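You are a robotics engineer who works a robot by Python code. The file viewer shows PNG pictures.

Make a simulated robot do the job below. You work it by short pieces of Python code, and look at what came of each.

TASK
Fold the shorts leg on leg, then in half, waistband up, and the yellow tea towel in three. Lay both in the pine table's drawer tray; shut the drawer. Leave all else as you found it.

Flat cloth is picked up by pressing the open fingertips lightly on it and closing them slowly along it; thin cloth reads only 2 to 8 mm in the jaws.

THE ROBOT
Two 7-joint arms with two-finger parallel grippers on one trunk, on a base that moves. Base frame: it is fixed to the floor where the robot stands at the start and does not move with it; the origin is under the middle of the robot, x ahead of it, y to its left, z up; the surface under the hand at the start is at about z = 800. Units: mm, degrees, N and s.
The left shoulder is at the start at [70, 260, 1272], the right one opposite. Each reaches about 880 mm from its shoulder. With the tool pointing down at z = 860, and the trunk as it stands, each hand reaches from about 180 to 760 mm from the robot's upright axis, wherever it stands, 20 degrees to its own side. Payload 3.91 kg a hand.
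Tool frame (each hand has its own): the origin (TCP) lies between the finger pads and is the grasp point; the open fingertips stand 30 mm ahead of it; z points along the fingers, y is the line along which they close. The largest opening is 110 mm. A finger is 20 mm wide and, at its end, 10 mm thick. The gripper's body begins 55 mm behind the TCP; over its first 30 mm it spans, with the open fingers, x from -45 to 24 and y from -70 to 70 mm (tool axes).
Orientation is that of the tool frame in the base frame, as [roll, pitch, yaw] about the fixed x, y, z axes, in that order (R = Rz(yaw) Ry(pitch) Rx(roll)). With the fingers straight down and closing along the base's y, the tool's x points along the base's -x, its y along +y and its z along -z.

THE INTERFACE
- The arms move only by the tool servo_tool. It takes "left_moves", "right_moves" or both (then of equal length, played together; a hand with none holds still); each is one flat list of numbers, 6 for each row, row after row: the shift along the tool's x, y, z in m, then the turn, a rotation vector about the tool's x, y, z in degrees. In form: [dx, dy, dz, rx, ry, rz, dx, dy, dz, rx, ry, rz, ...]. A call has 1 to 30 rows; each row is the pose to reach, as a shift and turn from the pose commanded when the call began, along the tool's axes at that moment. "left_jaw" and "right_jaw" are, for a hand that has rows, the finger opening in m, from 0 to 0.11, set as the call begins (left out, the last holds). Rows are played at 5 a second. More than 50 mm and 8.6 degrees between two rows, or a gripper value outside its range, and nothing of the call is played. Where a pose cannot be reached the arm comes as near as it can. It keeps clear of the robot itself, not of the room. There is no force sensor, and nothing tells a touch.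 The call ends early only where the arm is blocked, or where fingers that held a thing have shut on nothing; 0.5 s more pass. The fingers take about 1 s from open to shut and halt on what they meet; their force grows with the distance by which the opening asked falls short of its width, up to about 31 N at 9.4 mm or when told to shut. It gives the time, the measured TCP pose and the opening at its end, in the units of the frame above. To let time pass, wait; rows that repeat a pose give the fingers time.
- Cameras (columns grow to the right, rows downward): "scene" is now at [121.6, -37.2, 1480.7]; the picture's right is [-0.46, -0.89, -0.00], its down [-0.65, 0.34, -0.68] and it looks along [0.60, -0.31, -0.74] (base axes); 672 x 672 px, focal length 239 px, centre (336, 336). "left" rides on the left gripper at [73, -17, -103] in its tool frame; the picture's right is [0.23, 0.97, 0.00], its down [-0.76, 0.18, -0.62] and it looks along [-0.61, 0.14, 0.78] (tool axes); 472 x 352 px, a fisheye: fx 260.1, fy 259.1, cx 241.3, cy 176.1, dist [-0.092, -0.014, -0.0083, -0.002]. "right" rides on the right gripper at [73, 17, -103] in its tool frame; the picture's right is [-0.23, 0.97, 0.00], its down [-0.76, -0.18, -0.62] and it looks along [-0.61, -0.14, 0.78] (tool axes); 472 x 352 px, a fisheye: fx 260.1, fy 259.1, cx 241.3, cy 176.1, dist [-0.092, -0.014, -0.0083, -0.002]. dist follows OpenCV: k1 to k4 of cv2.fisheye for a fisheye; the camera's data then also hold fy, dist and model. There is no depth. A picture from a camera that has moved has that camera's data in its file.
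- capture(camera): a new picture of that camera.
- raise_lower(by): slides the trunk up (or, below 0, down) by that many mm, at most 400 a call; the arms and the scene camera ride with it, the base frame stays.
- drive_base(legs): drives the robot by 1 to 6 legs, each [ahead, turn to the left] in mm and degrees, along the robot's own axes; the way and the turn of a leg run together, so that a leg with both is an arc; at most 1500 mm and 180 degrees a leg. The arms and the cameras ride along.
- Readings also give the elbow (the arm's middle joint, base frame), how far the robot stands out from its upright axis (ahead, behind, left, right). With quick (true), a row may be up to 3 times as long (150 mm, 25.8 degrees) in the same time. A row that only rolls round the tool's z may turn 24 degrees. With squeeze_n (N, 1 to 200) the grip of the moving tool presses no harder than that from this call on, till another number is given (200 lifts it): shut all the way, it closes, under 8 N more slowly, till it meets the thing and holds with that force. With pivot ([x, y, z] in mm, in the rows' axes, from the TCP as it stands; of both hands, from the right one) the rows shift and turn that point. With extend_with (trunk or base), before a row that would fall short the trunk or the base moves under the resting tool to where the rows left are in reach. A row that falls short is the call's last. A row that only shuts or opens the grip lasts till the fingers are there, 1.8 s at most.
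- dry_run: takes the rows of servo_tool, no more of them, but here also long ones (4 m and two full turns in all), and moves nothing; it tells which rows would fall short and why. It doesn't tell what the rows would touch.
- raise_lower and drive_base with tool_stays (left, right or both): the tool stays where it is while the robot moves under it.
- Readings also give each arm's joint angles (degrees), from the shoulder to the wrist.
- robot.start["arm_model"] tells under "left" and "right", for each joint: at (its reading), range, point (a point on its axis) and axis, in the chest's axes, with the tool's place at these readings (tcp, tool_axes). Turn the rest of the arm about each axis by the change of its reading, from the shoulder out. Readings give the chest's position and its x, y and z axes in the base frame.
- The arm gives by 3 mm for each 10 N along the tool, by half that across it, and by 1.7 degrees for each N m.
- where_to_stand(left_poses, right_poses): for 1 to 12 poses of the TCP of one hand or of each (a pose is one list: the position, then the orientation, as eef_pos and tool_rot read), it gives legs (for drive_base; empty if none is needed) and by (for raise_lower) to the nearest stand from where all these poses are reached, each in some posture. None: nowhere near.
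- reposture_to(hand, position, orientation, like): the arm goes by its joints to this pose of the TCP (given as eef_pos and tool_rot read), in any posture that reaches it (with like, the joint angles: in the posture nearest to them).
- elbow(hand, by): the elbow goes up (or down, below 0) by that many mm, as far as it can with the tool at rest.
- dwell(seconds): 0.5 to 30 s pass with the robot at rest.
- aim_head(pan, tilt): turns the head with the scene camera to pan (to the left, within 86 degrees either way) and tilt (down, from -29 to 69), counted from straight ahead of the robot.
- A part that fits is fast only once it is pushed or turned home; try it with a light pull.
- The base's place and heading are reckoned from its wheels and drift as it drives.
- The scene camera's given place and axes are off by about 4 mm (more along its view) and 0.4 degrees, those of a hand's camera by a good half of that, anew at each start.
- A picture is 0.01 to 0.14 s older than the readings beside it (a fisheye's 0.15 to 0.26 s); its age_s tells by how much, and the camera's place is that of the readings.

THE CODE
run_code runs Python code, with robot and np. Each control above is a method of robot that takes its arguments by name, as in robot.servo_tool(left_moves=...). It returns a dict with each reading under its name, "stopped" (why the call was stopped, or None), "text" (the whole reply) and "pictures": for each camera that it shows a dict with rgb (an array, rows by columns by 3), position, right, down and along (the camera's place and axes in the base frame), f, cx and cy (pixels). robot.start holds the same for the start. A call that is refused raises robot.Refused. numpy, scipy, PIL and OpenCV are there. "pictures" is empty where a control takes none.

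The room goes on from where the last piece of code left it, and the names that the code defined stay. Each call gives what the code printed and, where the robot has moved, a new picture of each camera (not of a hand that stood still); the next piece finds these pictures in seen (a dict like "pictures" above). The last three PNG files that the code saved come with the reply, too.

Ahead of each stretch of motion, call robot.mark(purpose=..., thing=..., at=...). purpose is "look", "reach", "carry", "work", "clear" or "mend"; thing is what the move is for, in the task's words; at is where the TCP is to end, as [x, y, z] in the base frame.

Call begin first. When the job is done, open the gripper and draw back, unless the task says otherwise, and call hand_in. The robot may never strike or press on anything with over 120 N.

Request:
begin()

```text
The code runs in /workdir/runs/start0.
time_s: 0.0
left_eef_pos: [385.9, 26.0, 1304.8]
left_tool_rot: [-180.0, 0.0, 180.0]
left_gripper_width: 109.8
left_joint angles: [157.3, 2.6, -120.9, 108.2, -38.7, 55.6, -156.7]
left_elbow: [231.0, 251.0, 1615.0]
right_eef_pos: [406.1, -350.5, 1352.3]
right_tool_rot: [179.9, 0.0, 179.9]
right_gripper_width: 109.8
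right_joint angles: [-13.9, 146.6, 39.1, 107.0, -80.6, 55.1, 139.7]
right_elbow: [172.0, -452.0, 1583.0]
trunk travel left (down, up): [-782.0, 158.0]
robot x, y, heading: [0.0, -1.1, -0.0]
stands out: [460.0, 280.0, 330.0, 530.0]
chest position: [0.2, -0.2, 1271.7]
chest axes: [[1.0, 0.0, -0.0001], [0.0, 1.0, 0.0001], [0.0001, -0.0001, 1.0]]
head pan, tilt: [-27.4, 47.4]
at 0 s; pictures: scene, right, left
```

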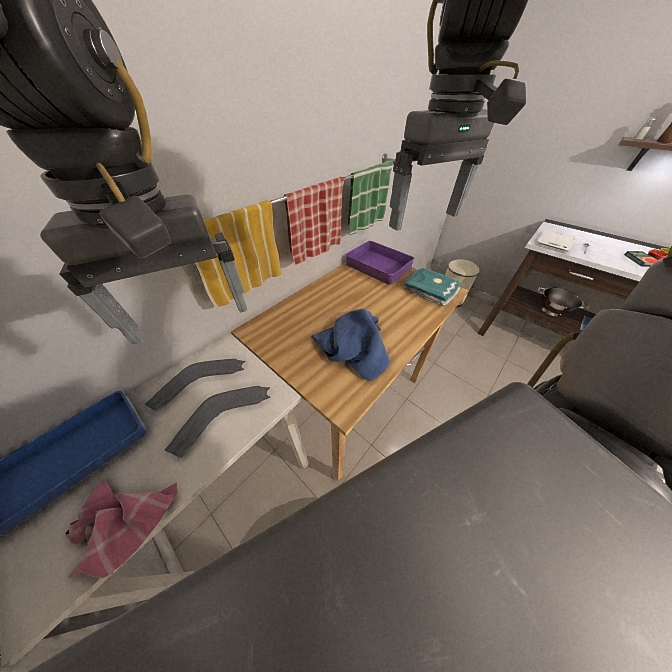

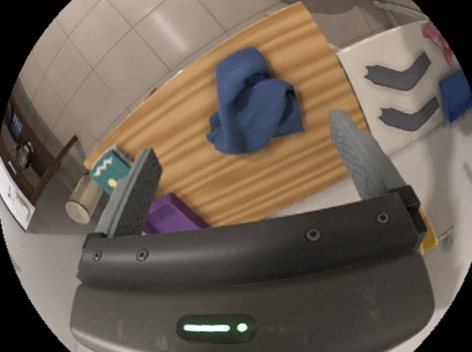

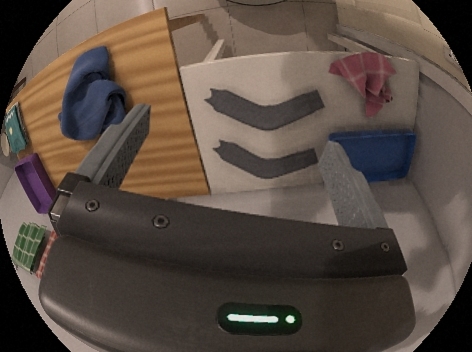

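```python
import numpy as np, cv2, json
from PIL import Image
s=robot.start
for k,v in s.items():
    if k not in('pictures','text'): print(k, v)
for c,p in s['pictures'].items():
    print(c,{k:(v if k!='rgb' else v.shape) for k,v in p.items()})
def save(p,name,box=None,sc=2):
    im=p['rgb'] if isinstance(p,dict) else p
    if box: im=im[box[1]:box[3],box[0]:box[2]]
    Image.fromarray(cv2.resize(im,None,fx=sc,fy=sc,interpolation=cv2.INTER_CUBIC)).save(name)
save(s['pictures']['scene'],'a.png',(180,140,500,490),3.2)
save(s['pictures']['right'],'b.png',None,2.5)
print([m for m in dir(robot) if not m.startswith('_')])
```

```text
stopped None
time_s 0.0
left_eef_pos [385.9, 26.0, 1304.8]
left_tool_rot [-180.0, 0.0, 180.0]
left_gripper_width 109.8
left_joint angles [157.3, 2.6, -120.9, 108.2, -38.7, 55.6, -156.7]
left_elbow [231.0, 251.0, 1615.0]
right_eef_pos [406.1, -350.5, 1352.3]
right_tool_rot [179.9, 0.0, 179.9]
right_gripper_width 109.8
right_joint angles [-13.9, 146.6, 39.1, 107.0, -80.6, 55.1, 139.7]
right_elbow [172.0, -452.0, 1583.0]
trunk travel left (down, up) [-782.0, 158.0]
robot x, y, heading [0.0, -1.1, -0.0]
stands out [460.0, 280.0, 330.0, 530.0]
chest position [0.2, -0.2, 1271.7]
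chest axes [[1.0, 0.0, -0.0001], [0.0, 1.0, 0.0001], [0.0001, -0.0001, 1.0]]
head pan, tilt [-27.4, 47.4]
arm_model {'left': {'at': [157.29, 2.63, -120.86, 108.17, -38.67, 55.59, -156.66], 'range': [[-66.0, 170.0], [-23.0, 147.0], [-147.0, 147.0], [2.0, 144.0], [-84.0, 84.0], [-115.0, 115.0], [-172.0, 172.0]], 'point': [[69.8, 188.0, 0.1], [69.8, 260.3, 0.0], [113.6, 265.5, 104.7], [230.9, 251.1, 343.7], [326.8, 51.8, 267.0], [385.5, 26.4, 223.2], [385.5, 26.4, 168.2]], 'axis': [[0.0, -1.0, 0.0001], [-0.9225, 0.0001, 0.386], [-0.3856, -0.046, -0.9215], [0.7828, 0.5124, -0.3531], [-0.5187, 0.2237, -0.8252], [0.3964, 0.9181, -0.0002], [-0.0003, 0.0004, 1.0]], 'slides': [False, False, False, False, False, False, False], 'tcp': [385.5, 26.3, 33.2], 'tool_axes': [[-1.0, 0.0002, -0.0003], [0.0002, 1.0, -0.0004], [0.0003, -0.0004, -1.0]]}, 'right': {'at': [-13.9, 146.59, 39.07, 106.97, -80.55, 55.08, 139.66], 'range': [[-66.0, 170.0], [-23.0, 147.0], [-147.0, 147.0], [2.0, 144.0], [-84.0, 84.0], [-115.0, 115.0], [-172.0, 172.0]], 'point': [[69.8, -187.6, 0.1], [69.8, -260.0, 0.1], [92.6, -322.5, 92.1], [171.6, -452.0, 311.4], [357.3, -309.5, 315.3], [405.7, -350.6, 270.8], [405.7, -350.5, 215.8]], 'axis': [[0.0, -1.0, 0.0001], [-0.9707, 0.0, 0.2401], [0.2004, -0.5506, 0.8104], [-0.5092, 0.6481, 0.5663], [0.4361, -0.373, 0.819], [0.6483, 0.7614, 0.0016], [-0.0002, 0.0022, -1.0]], 'slides': [False, False, False, False, False, False, False], 'tcp': [405.7, -350.1, 80.8], 'tool_axes': [[-1.0, 0.0013, 0.0002], [0.0013, 1.0, 0.0022], [-0.0002, 0.0022, -1.0]]}}
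scene {'position': array([ 121.6,  -37.2, 1480.7]), 'right': array([-4.596e-01, -8.881e-01, -1.000e-04]), 'down': array([-0.6539,  0.3385, -0.6767]), 'along': array([ 0.601 , -0.311 , -0.7363]), 'f': 239.0, 'cx': 336.0, 'cy': 336.0, 'age_s': 0.028, 'rgb': (672, 672, 3)}
right {'position': array([ 334.1, -332.9, 1455.7]), 'right': array([0.2287, 0.9735, 0.0017]), 'down': array([ 0.7615, -0.1801,  0.6226]), 'along': array([ 0.6064, -0.1411, -0.7825]), 'f': 260.1, 'cx': 241.3, 'cy': 176.1, 'fy': 259.1, 'dist': array([-0.092 , -0.014 , -0.0083, -0.002 ]), 'model': 'fisheye', 'age_s': 0.216, 'rgb': (352, 472, 3)}
left {'position': array([ 314.1,    9.9, 1407.8]), 'right': array([-2.268e-01,  9.740e-01, -8.000e-04]), 'down': array([0.7615, 0.1777, 0.6234]), 'along': array([ 0.6072,  0.1407, -0.782 ]), 'f': 260.1, 'cx': 241.3, 'cy': 176.1, 'fy': 259.1, 'dist': array([-0.092 , -0.014 , -0.0083, -0.002 ]), 'model': 'fisheye', 'age_s': 0.2, 'rgb': (352, 472, 3)}
['Refused', 'start']
at 0 s; pictures: a.png, b.png
```

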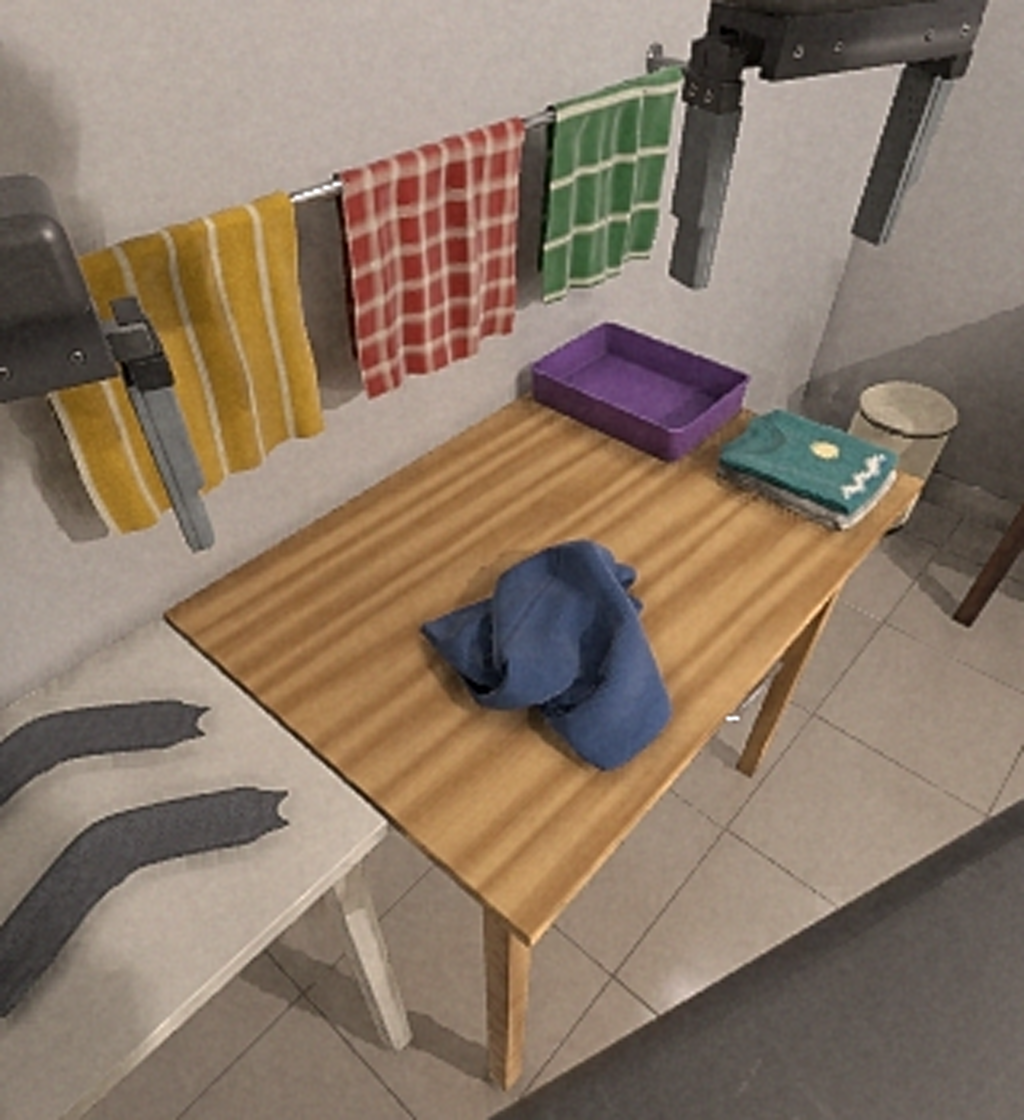

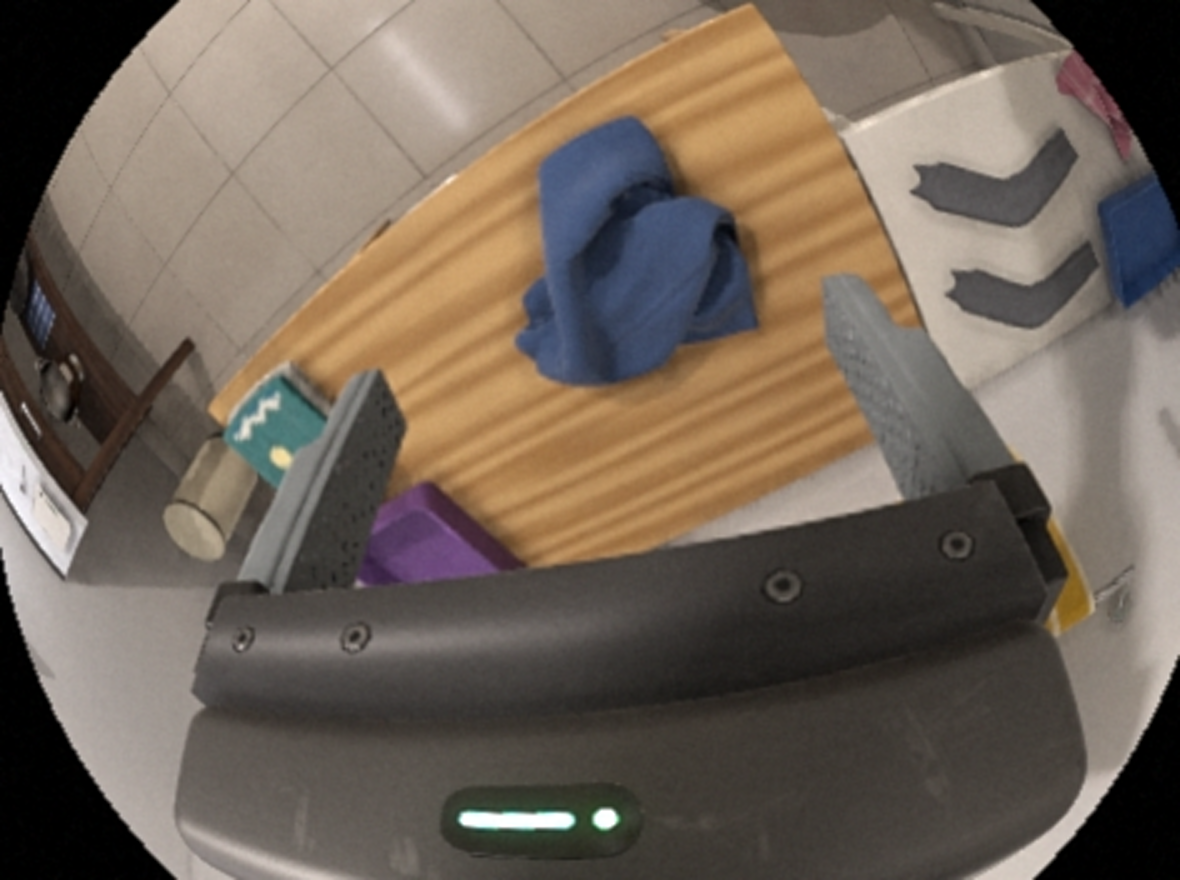

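```python
from scipy.spatial.transform import Rotation as Ro
def ray(p,u,v):
    x=(u-p['cx'])/p['f']; y=(v-p['cy'])/p.get('fy',p['f'])
    if p.get('model')=='fisheye':
        td=np.hypot(x,y); k=p['dist']; t=td
        for _ in range(30):
            f=t*(1+k[0]*t**2+k[1]*t**4+k[2]*t**6+k[3]*t**8)-td
            df=1+3*k[0]*t**2+5*k[1]*t**4+7*k[2]*t**6+9*k[3]*t**8
            t-=f/df
        d=np.array([np.sin(t)*x/max(td,1e-9),np.sin(t)*y/max(td,1e-9),np.cos(t)])
    else: d=np.array([x,y,1.])
    d=d[0]*np.array(p['right'])+d[1]*np.array(p['down'])+d[2]*np.array(p['along'])
    return np.array(p['position'],float),d/np.linalg.norm(d)
def onz(p,u,v,z):
    o,d=ray(p,u,v); return o+d*(z-o[2])/d[2]
def onx(p,u,v,x):
    o,d=ray(p,u,v); return o+d*(x-o[0])/d[0]
def proj(p,P):
    P=np.asarray(P,float)-np.array(p['position'])
    X=P@np.array(p['right']);Y=P@np.array(p['down']);Z=P@np.array(p['along'])
    if p.get('model')=='fisheye':
        r=np.hypot(X,Y);t=np.arctan2(r,Z);k=p['dist']
        td=t*(1+k[0]*t**2+k[1]*t**4+k[2]*t**6+k[3]*t**8)
        td=np.where(t>1.25,100,td)
        return np.stack([p['cx']+p['f']*td*X/np.maximum(r,1e-9),p['cy']+p['fy']*td*Y/np.maximum(r,1e-9)],-1)
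    Z=np.where(Z<1,1e-6,Z)
    return np.stack([p['cx']+p['f']*X/Z,p['cy']+p['f']*Y/Z],-1)
def tri(*obs):
    A=np.zeros((3,3));b=np.zeros(3);rs=[]
    for p,u,v in obs:
        o,d=ray(p,u,v);M=np.eye(3)-np.outer(d,d);A+=M;b+=M@o;rs.append((o,M))
    X=np.linalg.solve(A,b)
    return X.round(1),[round(float(np.linalg.norm(M@(X-o))),1) for o,M in rs]
def top(p,z,xr,yr,sc=1.0,name=None,grid=50,gain=1.0):
    # picture: up=+x, left=+y
    xs=np.arange(xr[1],xr[0],-1/sc);ys=np.arange(yr[1],yr[0],-1/sc)
    Y,X=np.meshgrid(ys,xs);P=np.stack([X,Y,np.full_like(X,z)],-1)
    uv=proj(p,P).astype(np.float32)
    im=cv2.remap(p['rgb'],uv[...,0],uv[...,1],cv2.INTER_CUBIC)
    im=np.clip(im.astype(float)*gain,0,255).astype(np.uint8)
    if grid:
        for x in range(int(np.ceil(xr[0]/grid)*grid),int(xr[1]),grid):
            r=int((xr[1]-x)*sc); cv2.putText(im,str(x),(2,r+4),0,0.4,(255,255,255),1)
            for y in range(int(np.ceil(yr[0]/grid)*grid),int(yr[1]),grid):
                c=int((yr[1]-y)*sc); cv2.drawMarker(im,(c,r),(255,255,255) if (x%100 or y%100) else (255,0,0),cv2.MARKER_CROSS,5,1)
        for y in range(int(np.ceil(yr[0]/grid)*grid),int(yr[1]),grid):
            c=int((yr[1]-y)*sc); cv2.putText(im,str(y),(c-16,12),0,0.38,(255,255,255),1)
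    if name: Image.fromarray(im).save(name)
    return im
S0=s['pictures']['scene'];R0=s['pictures']['right'];L0=s['pictures']['left']
print('FL',tri((S0,180+530/3.2,140+940/3.2),(R0,752/2.5,4/2.5),(L0,166,7)))
print('BL',tri((S0,180+165/3.2,140+614/3.2),(L0,210,194)))
print('FR',tri((S0,180+922/3.2,140+480/3.2),(R0,210/2.5,408/2.5)))
for q in [(530,940),(165,614),(922,480),(530,393)]:
    print(onz(S0,180+q[0]/3.2,140+q[1]/3.2,800))
top(S0,800,(200,1100),(-1400,200),0.8,'a.png',100)
top(R0,800,(200,1100),(-1400,200),0.8,'b.png',100)
```

```text
FL (array([ 332.5, -175.5,  791.5]), [4.5, 1.1, 5.0])
BL (array([877.8,  33.8, 804.8]), [4.9, 4.9])
FR (array([ 640.9, -988.7,  815.3]), [0.5, 0.5])
[ 333.28654952 -177.17405984  800.        ]
[885.48192124  29.72318694 800.        ]
[  652.55725057 -1011.02106034   800.        ]
[1128.63575379 -616.69856954  800.        ]
at 0 s; pictures: a.png, b.png
```

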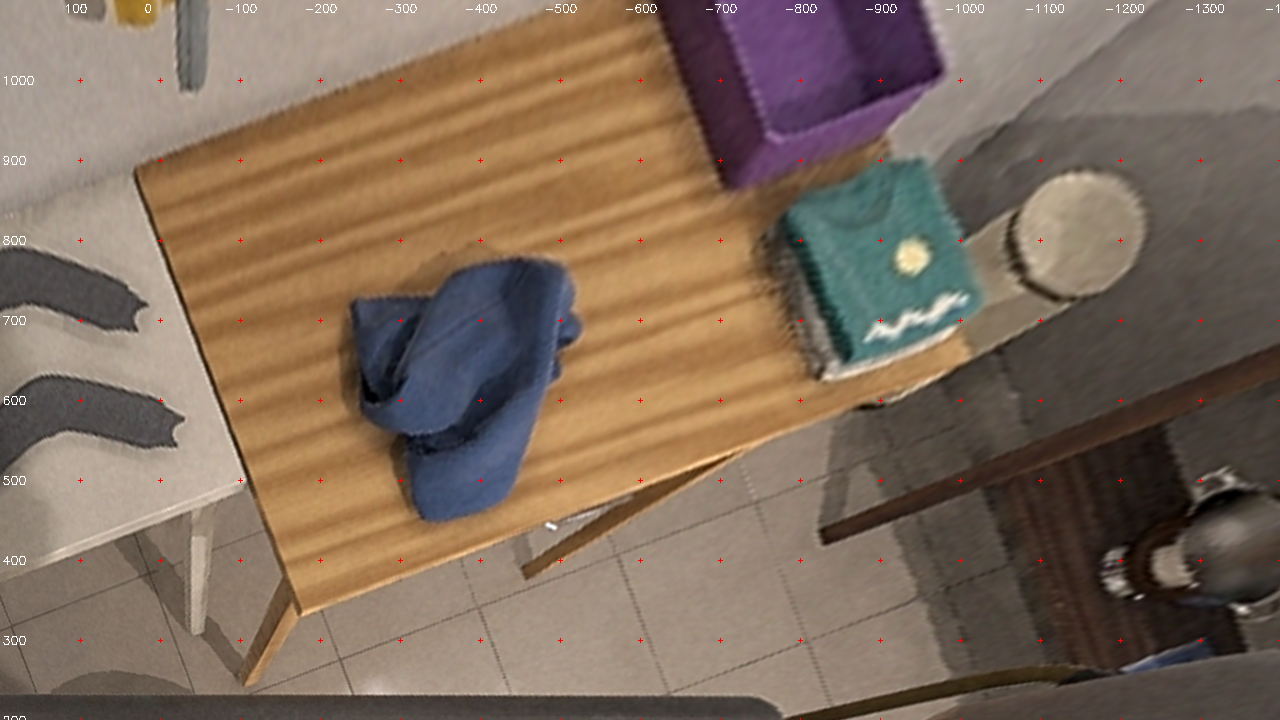

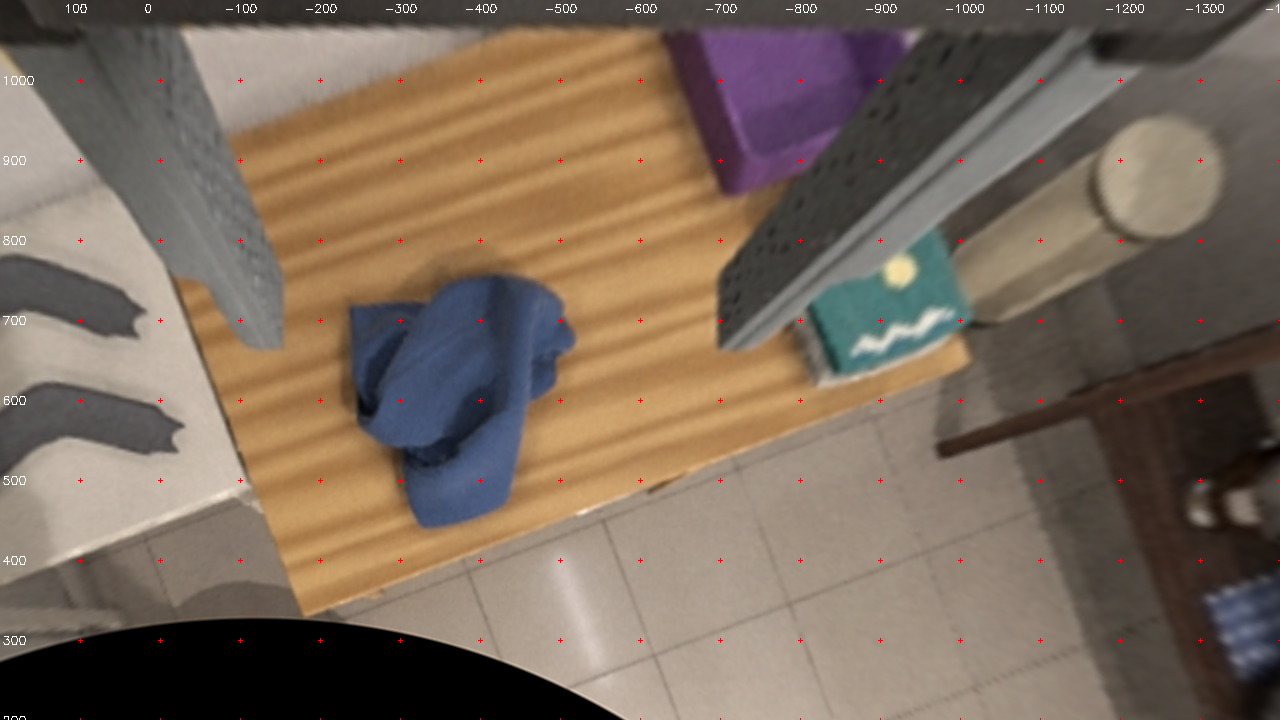

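```python
robot.mark(purpose="look",thing="floor in front of the pine table",at=[406,-350,1352])
r=robot.aim_head(pan=-80,tilt=40)
print(r['text'])
```

```text
time_s: 1.6
left_eef_pos: [385.9, 25.9, 1304.8]
left_tool_rot: [-180.0, 0.0, 180.0]
left_gripper_width: 109.8
left_joint angles: [157.3, 2.6, -120.9, 108.2, -38.7, 55.6, -156.7]
left_elbow: [231.0, 251.0, 1615.0]
right_eef_pos: [406.1, -350.6, 1352.3]
right_tool_rot: [179.9, 0.0, 179.9]
right_gripper_width: 109.8
right_joint angles: [-13.9, 146.6, 39.1, 107.0, -80.6, 55.1, 139.7]
right_elbow: [172.0, -452.0, 1583.0]
trunk travel left (down, up): [-782.0, 158.0]
robot x, y, heading: [0.0, -1.1, -0.0]
stands out: [460.0, 280.0, 330.0, 530.0]
chest position: [0.2, -0.2, 1271.7]
chest axes: [[1.0, 0.0, -0.0001], [0.0, 1.0, 0.0002], [0.0001, -0.0002, 1.0]]
head pan, tilt: [-79.9, 40.1]
at 2 s; pictures: scene
```

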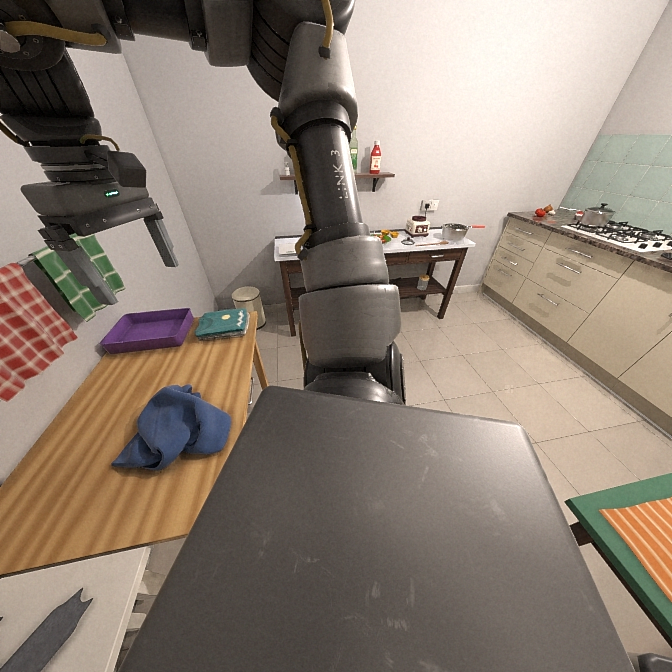

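```python
S1=seen['scene']
print(S1['position'])
for z in (700,750,800,900):
    print(z,onz(S1,566,500,z).round(),onz(S1,671,473,z).round(),onz(S1,671,640,z).round())
for q in [(294,336),(440,324),(482,290),(671,437),(250,330)]:
    print(q,onz(S1,*q,0).round())
print('FR',tri((S0,180+922/3.2,140+480/3.2),(R0,210/2.5,408/2.5),(S1,257,311)))
save(S1,'a.png',(0,220,340,600),3)
save(L0,'b.png',None,2.5)
```

```text
[  65.2  -84.9 1491.6]
700 [-538. -415.  700.] [-894. -550.  700.] [-615. -179.  700.]
750 [-500. -394.  750.] [-833. -520.  750.] [-572. -173.  750.]
800 [-462. -373.  800.] [-772. -491.  800.] [-529. -167.  800.]
900 [-386. -331.  900.] [-651. -432.  900.] [-443. -155.  900.]
(294, 336) [  776. -1760.     0.]
(440, 324) [ -647. -2208.     0.]
(482, 290) [-1275. -3037.     0.]
(671, 437) [-1930. -1213.     0.]
(250, 330) [ 1238. -1772.     0.]
FR (array([  646.2, -1008.3,   802.3]), [4.4, 5.4, 8.9])
at 2 s; pictures: a.png, b.png
```

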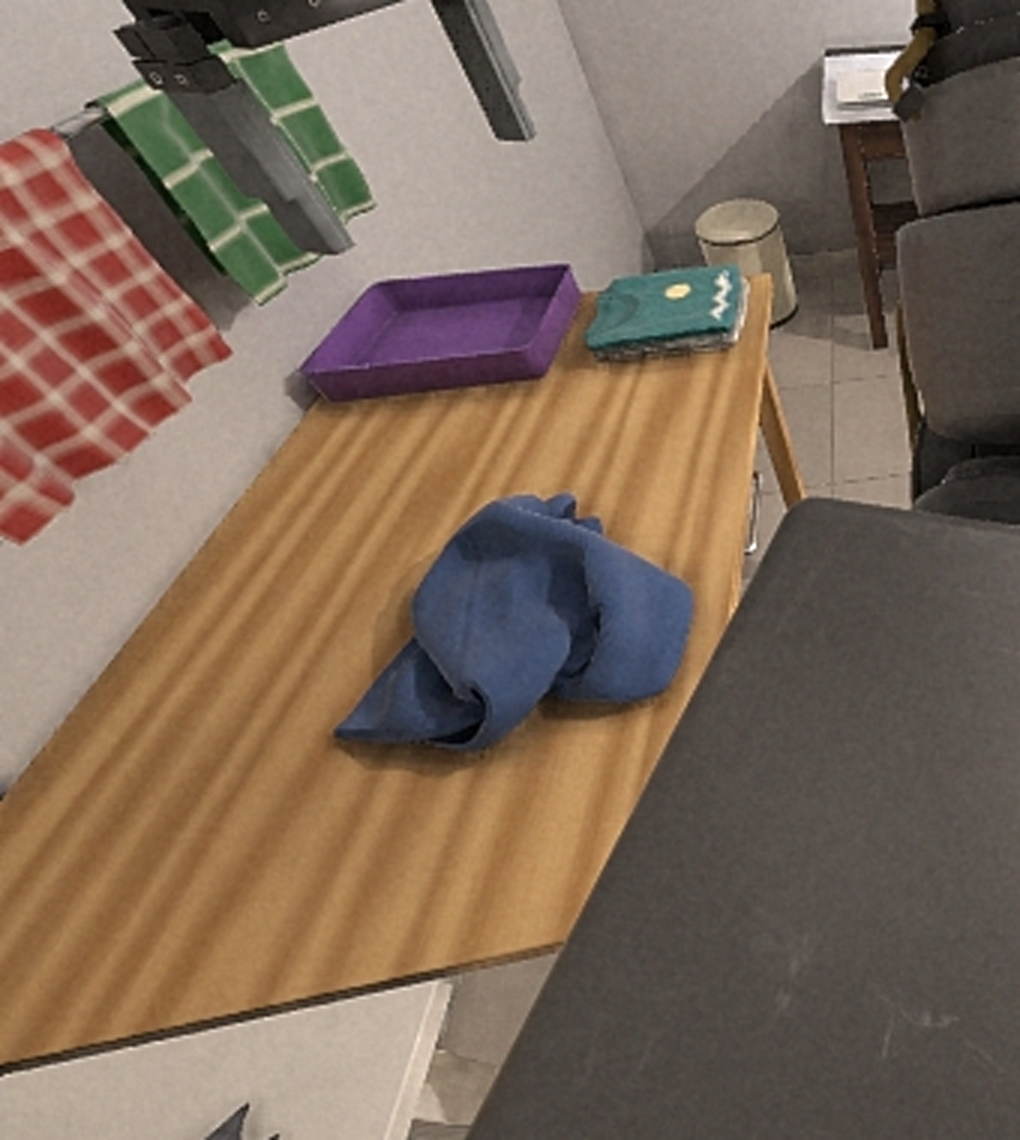

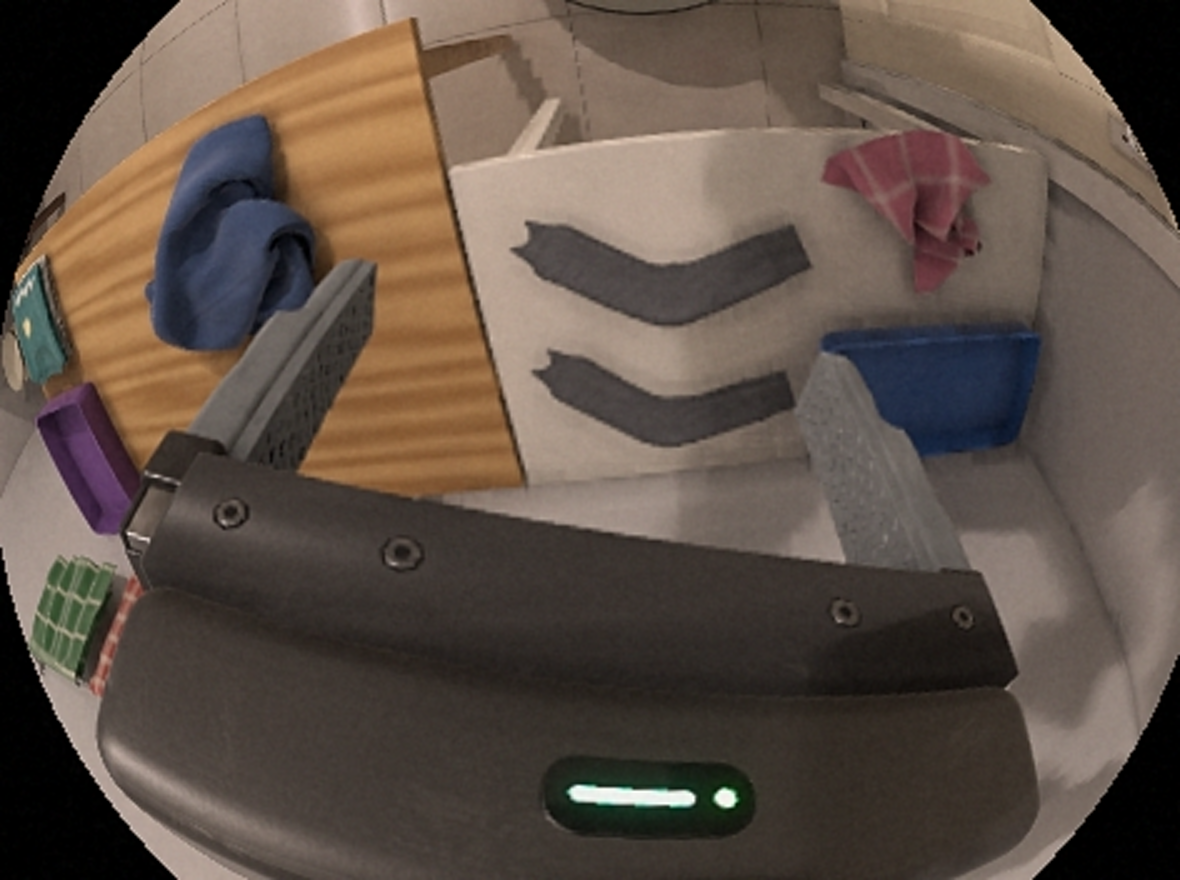

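```python
for z in (30,150,300):
    print(z,[ (onz(L0,u/2.5,v/2.5,z)[:2].round(), round(np.linalg.norm(onz(L0,u/2.5,v/2.5,z)[:2]))) for u,v in [(570,1),(640,12),(715,1)]])
TH=np.radians(20.9); O=np.array([333,-177,0.])
def setT(o,th):
    global O,TH,RT
    O=np.array([o[0],o[1],0.]);TH=th;RT=Ro.from_euler('z',th).as_matrix()
setT(O,TH)
def W(p): return O+np.asarray(p,float)@RT.T
def T(p): return (np.asarray(p,float)-O)@RT
def ona(p,u,v,a):
    o,d=ray(p,u,v);o=T(o);d=d@RT; return o+d*(a-o[0])/d[0]
X,e=tri((S0,180+522/3.2,140+122/3.2),(S1,52/3,220+130/3));print(T(X),e)
X,e=tri((S0,180+550/3.2,140+107/3.2),(S1,90/3,220+103/3));print(T(X),e)
X,e=tri((S0,180+543/3.2,140+302/3.2),(S1,261/3,220+305/3));print(T(X),e)
X,e=tri((S0,180+727/3.2,140+719/3.2),(S1,748/3,220+551/3),(R0,450/2.5,179/2.5));print('handle',T(X),e)
for q in [(290,193),(324,430),(120,532),(85,258)]:
    print(q,ona(S0,180+q[0]/3.2,140+q[1]/3.2,540).round())
```

```text
30 [(array([272., -71.]), 281), (array([266.,  75.]), 277), (array([191., 218.]), 290)]
150 [(array([275., -64.]), 283), (array([270.,  70.]), 279), (array([201., 200.]), 284)]
300 [(array([280., -55.]), 285), (array([276.,  62.]), 283), (array([215., 178.]), 279)]
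[ 650.9618228  -736.58694345 1174.5       ] [0.9, 0.9]
[ 641.29330461 -785.45298233 1184.8       ] [0.7, 0.7]
[ 636.96541929 -783.05102301  907.8       ] [1.6, 1.6]
handle [   8.76412303 -405.93521669  700.4       ] [6.3, 1.4, 6.3]
(290, 193) [ 540. -262. 1221.]
(324, 430) [ 540. -248.  964.]
(120, 532) [540.  16. 972.]
(85, 258) [ 540.  -52. 1223.]
at 2 s; pictures: none, as the robot has not moved
```

```python
robot.mark(purpose="reach",thing="shorts on the pine table",at=W([0,-500,1352]).round().tolist())
r=robot.drive_base(legs=[[0,-105.7],[690,30],[0,96.6]])
print(r['stopped'],r['robot x, y, heading'],T([*r['robot x, y, heading'][:2],0]))
r=robot.aim_head(pan=0,tilt=42)
print(r['text'])
```

```text
None [-18.7, -690.2, 23.1] [-511.63765487 -353.96898186    0.        ]
time_s: 15.8
left_eef_pos: [330.6, -516.5, 1304.3]
left_tool_rot: [-180.0, 0.0, -157.0]
left_gripper_width: 109.8
left_joint angles: [157.2, 2.6, -120.8, 108.1, -38.7, 55.5, -156.7]
left_elbow: [101.0, -370.0, 1615.0]
right_eef_pos: [496.2, -854.8, 1352.7]
right_tool_rot: [179.8, 0.0, -157.1]
right_gripper_width: 109.8
right_joint angles: [-13.9, 146.7, 39.0, 106.9, -80.5, 55.2, 139.6]
right_elbow: [320.0, -1040.0, 1583.0]
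trunk travel left (down, up): [-782.0, 158.0]
robot x, y, heading: [-18.7, -690.2, 23.1]
stands out: [460.0, 280.0, 330.0, 530.0]
chest position: [-14.4, -691.2, 1271.7]
chest axes: [[0.9204, 0.3911, -0.0001], [-0.3911, 0.9204, 0.0002], [0.0002, -0.0001, 1.0]]
head pan, tilt: [0.0, 42.1]
at 16 s; pictures: scene, right, left
```

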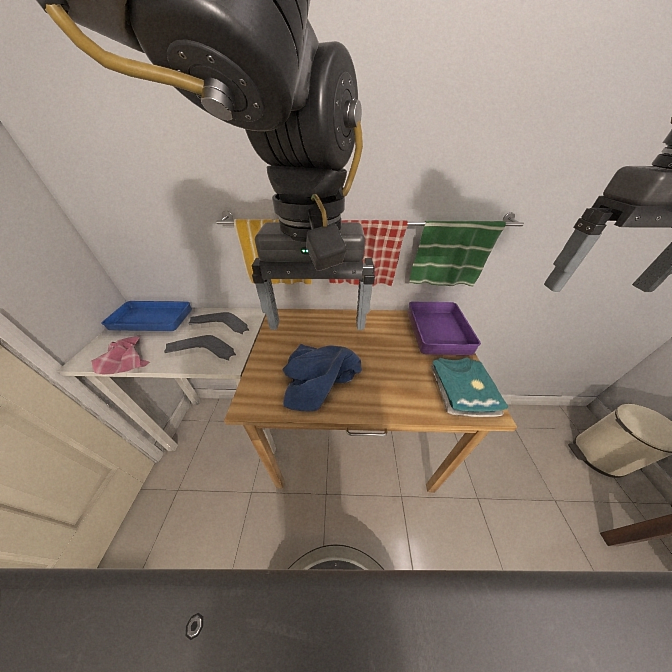

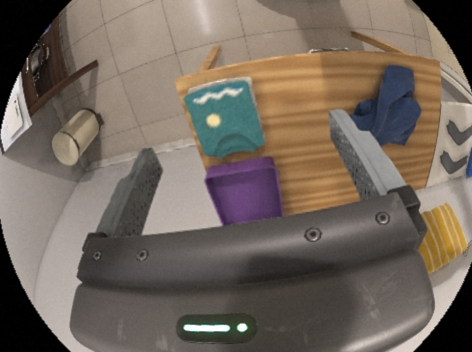

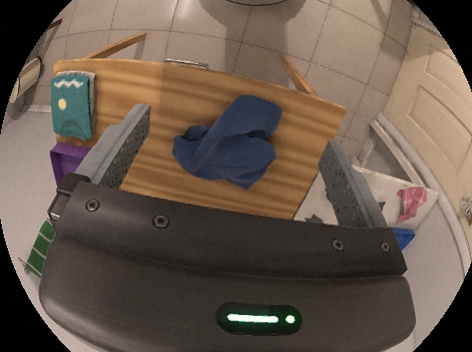

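```python
S2,R2,L2=seen['scene'],seen['right'],seen['left']
save(S2,'a.png',(200,190,540,460),4)
save(L2,'b.png',(30,0,370,240),3.5)
save(R2,'c.png',(150,10,472,280),3.5)
```

```text
at 16 s; pictures: a.png, b.png, c.png
```

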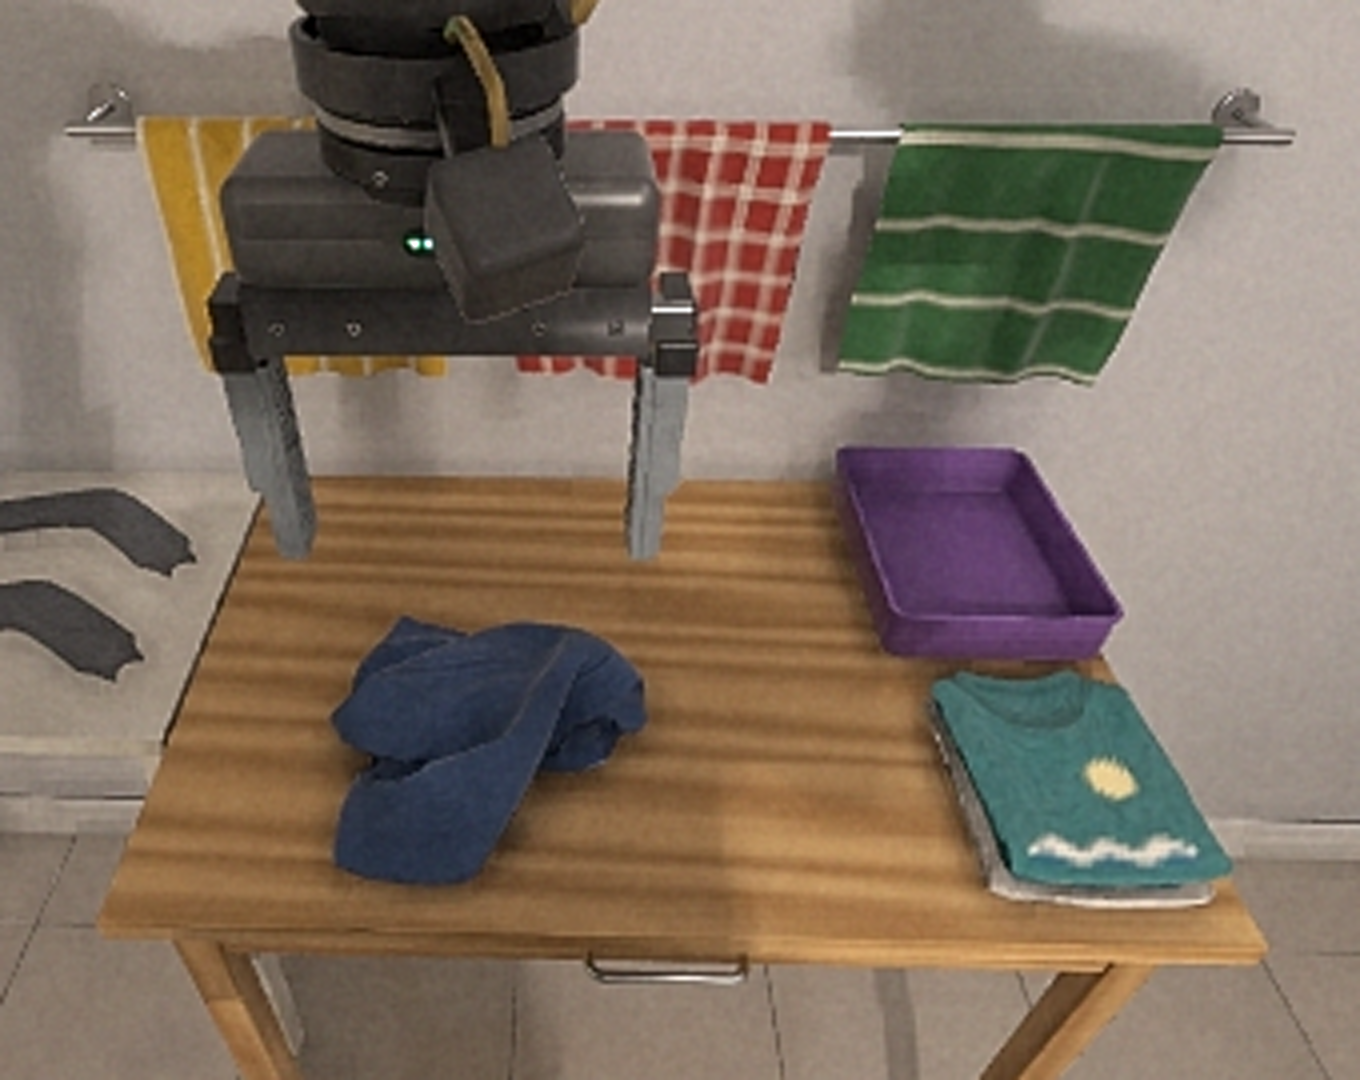

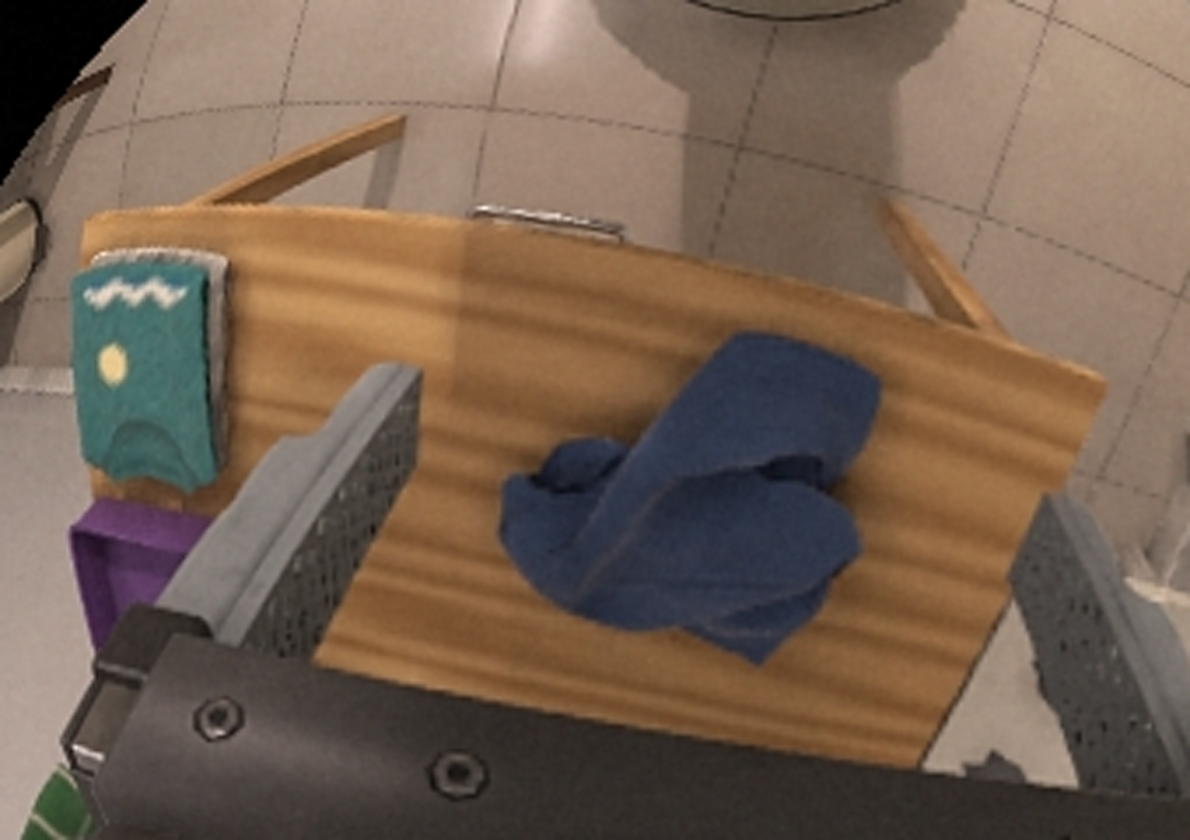

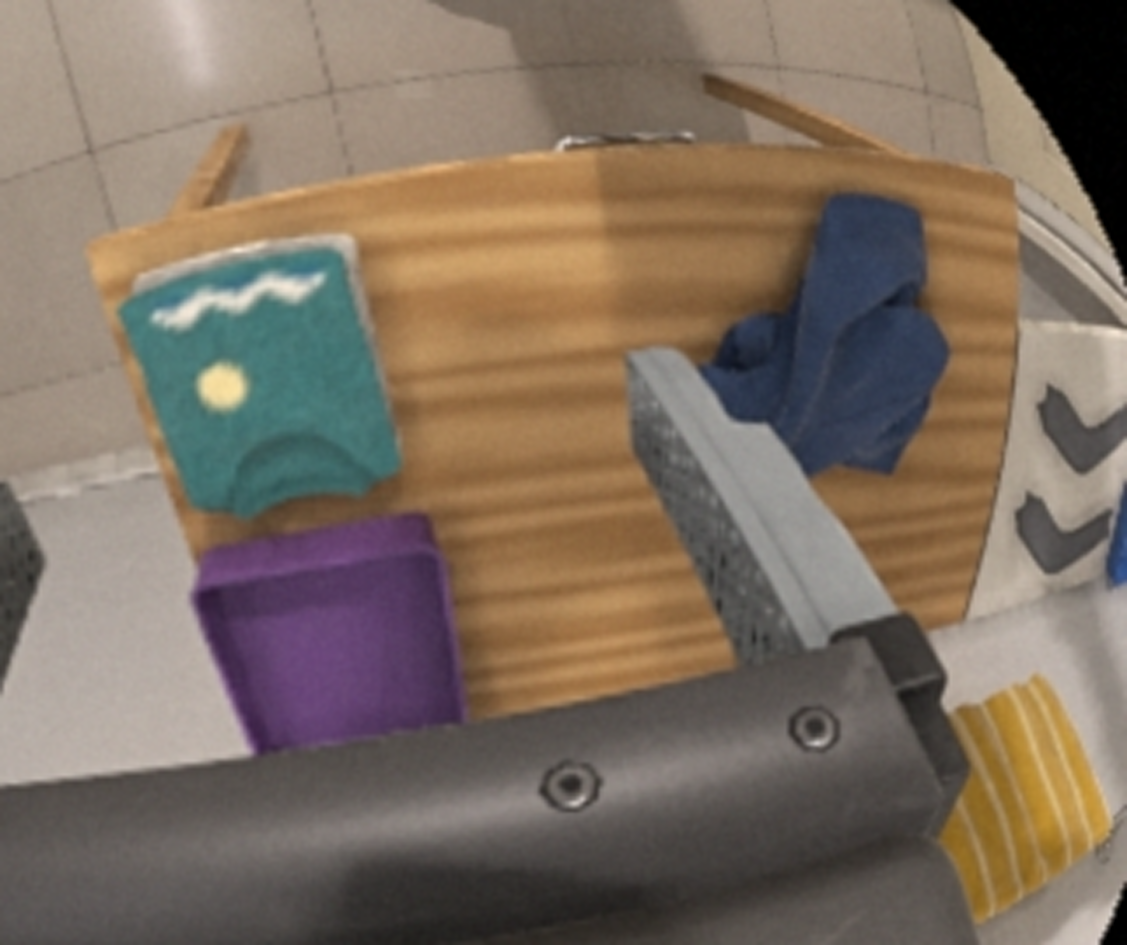

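```python
def px(p,box,sc): return lambda u,v:(p,box[0]+(u+0.5)/sc-0.5,box[1]+(v+0.5)/sc-0.5)
a=px(S2,(200,190),4);b=px(L2,(30,0),3.5);c=px(R2,(150,10),3.5)
FL,e=tri(a(99,921),b(1108,380),c(1016,180));print('FL',FL,e)
FR,e=tri(a(1268,946),b(84,219),c(87,244));print('FR',FR,e)
d=FL-FR;print(np.linalg.norm(d),np.degrees(np.arctan2(-d[0],d[1])))
setT(FL,np.arctan2(-d[0],d[1]))
for n,o in [('hl',(a(592,974),b(622,227),c(692,136))),('hr',(a(745,977),b(474,208),c(562,142))),('shortcorner',(a(403,617),b(760,664),c(892,474))),('tray',(a(895,615),c(438,548))),('shirt',(a(993,898),b(229,256),c(352,237))),('ytl',(a(137,118),c(1112,835))),('ybl',(a(207,372),c(1040,676)))]:
    X,e=tri(*o);print(n,T(X).round(),e)
print('BL',T(onz(*a(268,477),800)))
a0=px(S0,(180,140),3.2)
for n,o in [('red tr',(a(830,122),a0(522,120))),('green tl',(a(903,124),a0(552,106))),('green bl',(a(838,371),a0(543,302))),('red br',(a(768,383),a0(512,330))),('y br',(a(445,375),a0(324,430))),('y bl',(a(207,372),a0(120,532)))]:
    X,e=tri(*o);print(n,T(X).round(),e)
print(T([-18.7,-690.2,0]))
```

```text
FL [ 310.4 -190.6  815.1] [6.8, 6.6, 3.4]
FR [  641.2 -1004.4   803.9] [6.3, 3.5, 4.4]
878.5354403779053 22.12115600402579
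hl [   7. -375.  729.] [7.0, 5.6, 2.9]
hr [   7. -497.  730.] [5.2, 3.5, 2.8]
shortcorner [ 341. -183.  808.] [5.3, 4.9, 1.6]
tray [ 311. -666.  850.] [3.8, 3.8]
shirt [  41. -685.  803.] [2.6, 3.3, 1.4]
ytl [ 530.   30. 1234.] [1.4, 1.4]
ybl [548.  35. 970.] [4.3, 4.3]
BL [601.60596151  16.60283916 800.        ]
red tr [ 519. -568. 1234.] [1.1, 1.1]
green tl [ 526. -633. 1233.] [1.0, 1.0]
green bl [ 519. -624. 1002.] [3.9, 3.9]
red br [ 517. -554.  989.] [3.6, 3.6]
y br [ 515. -224.  996.] [3.7, 3.7]
y bl [524.  22. 996.] [7.2, 7.2]
[-493.00738261 -338.8962831     0.        ]
at 16 s; pictures: none, as the robot has not moved
```

```python
robot.mark(purpose="reach",thing="shorts",at=W([70,-290,1304]).round().tolist())
r=robot.drive_base(legs=[[185,-1]])
print(r['stopped'],r['robot x, y, heading'],T([*r['robot x, y, heading'][:2],0]))
r=robot.aim_head(pan=0,tilt=55)
ST=r
AM=s['arm_model']
def fk(hand,q,full=False):
    m=AM[hand];R=np.eye(3);t=np.zeros(3);pts=[]
    for i in range(7):
        p=np.array(m['point'][i]);ax=np.array(m['axis'][i]);ax=ax/np.linalg.norm(ax)
        pts.append(R@p+t)
        Ri=Ro.from_rotvec(ax*np.radians(q[i]-m['at'][i])).as_matrix()
        t=R@(p-Ri@p)+t;R=R@Ri
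    P=R@np.array(m['tcp'])+t;A=R@np.array(m['tool_axes']).T
    return (P,A,np.array(pts)) if full else (P,A)
for h in('left','right'):
    print(fk(h,r[h+'_joint angles'])[0], T(r[h+'_eef_pos']))
    print(fk(h,[0,0,0,0,0,0,0],True))
```

```text
None [161.0, -618.6, 21.9] [-299.5730118  -340.23575738    0.        ]
[385.88057603  25.66907635  33.01258088] [  87.08445195 -314.22315037 1304.2       ]
(array([  69.78814583,  260.1533297 , -877.79245719]), array([[-1.00000006e+00,  4.42463895e-05, -8.30967377e-05],
       [ 4.43618050e-05,  1.00000010e+00,  5.51609559e-05],
       [ 8.31791798e-05,  5.50972779e-05, -1.00000012e+00]]), array([[ 6.98000000e+01,  1.88000000e+02,  1.00000000e-01],
       [ 6.97641846e+01,  2.60300018e+02,  1.78347607e-01],
       [ 6.97817164e+01,  2.60264980e+02, -1.13433133e+02],
       [ 1.00821983e+02,  2.60200052e+02, -3.78242777e+02],
       [ 6.98020452e+01,  2.60159687e+02, -6.10272844e+02],
       [ 6.98205590e+01,  2.60202514e+02, -6.87792440e+02],
       [ 6.98398567e+01,  2.60191889e+02, -7.42792436e+02]]))
[ 405.76208786 -349.74412959   81.01397781] [ 105.91329313 -690.40428326 1352.7       ]
(array([  69.93406397, -259.97666646, -877.86420299]), array([[-1.00000086e+00,  4.47626773e-05,  7.43655934e-05],
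       [ 4.52005373e-05,  1.00000326e+00, -2.65626989e-05],
       [-7.72266699e-05, -2.62993927e-05, -1.00000244e+00]]), array([[ 6.98000000e+01, -1.87600000e+02,  1.00000000e-01],
       [ 6.98017393e+01, -2.60000000e+02,  1.00212013e-01],
       [ 6.98581642e+01, -2.60018432e+02, -1.13434305e+02],
       [ 1.00867045e+02, -2.60055762e+02, -3.78278009e+02],
       [ 6.98909929e+01, -2.60064240e+02, -6.10326354e+02],
       [ 6.99150530e+01, -2.60083511e+02, -6.87863565e+02],
       [ 6.98971539e+01, -2.60076114e+02, -7.42863652e+02]]))
at 19 s; pictures: scene, right, left
```

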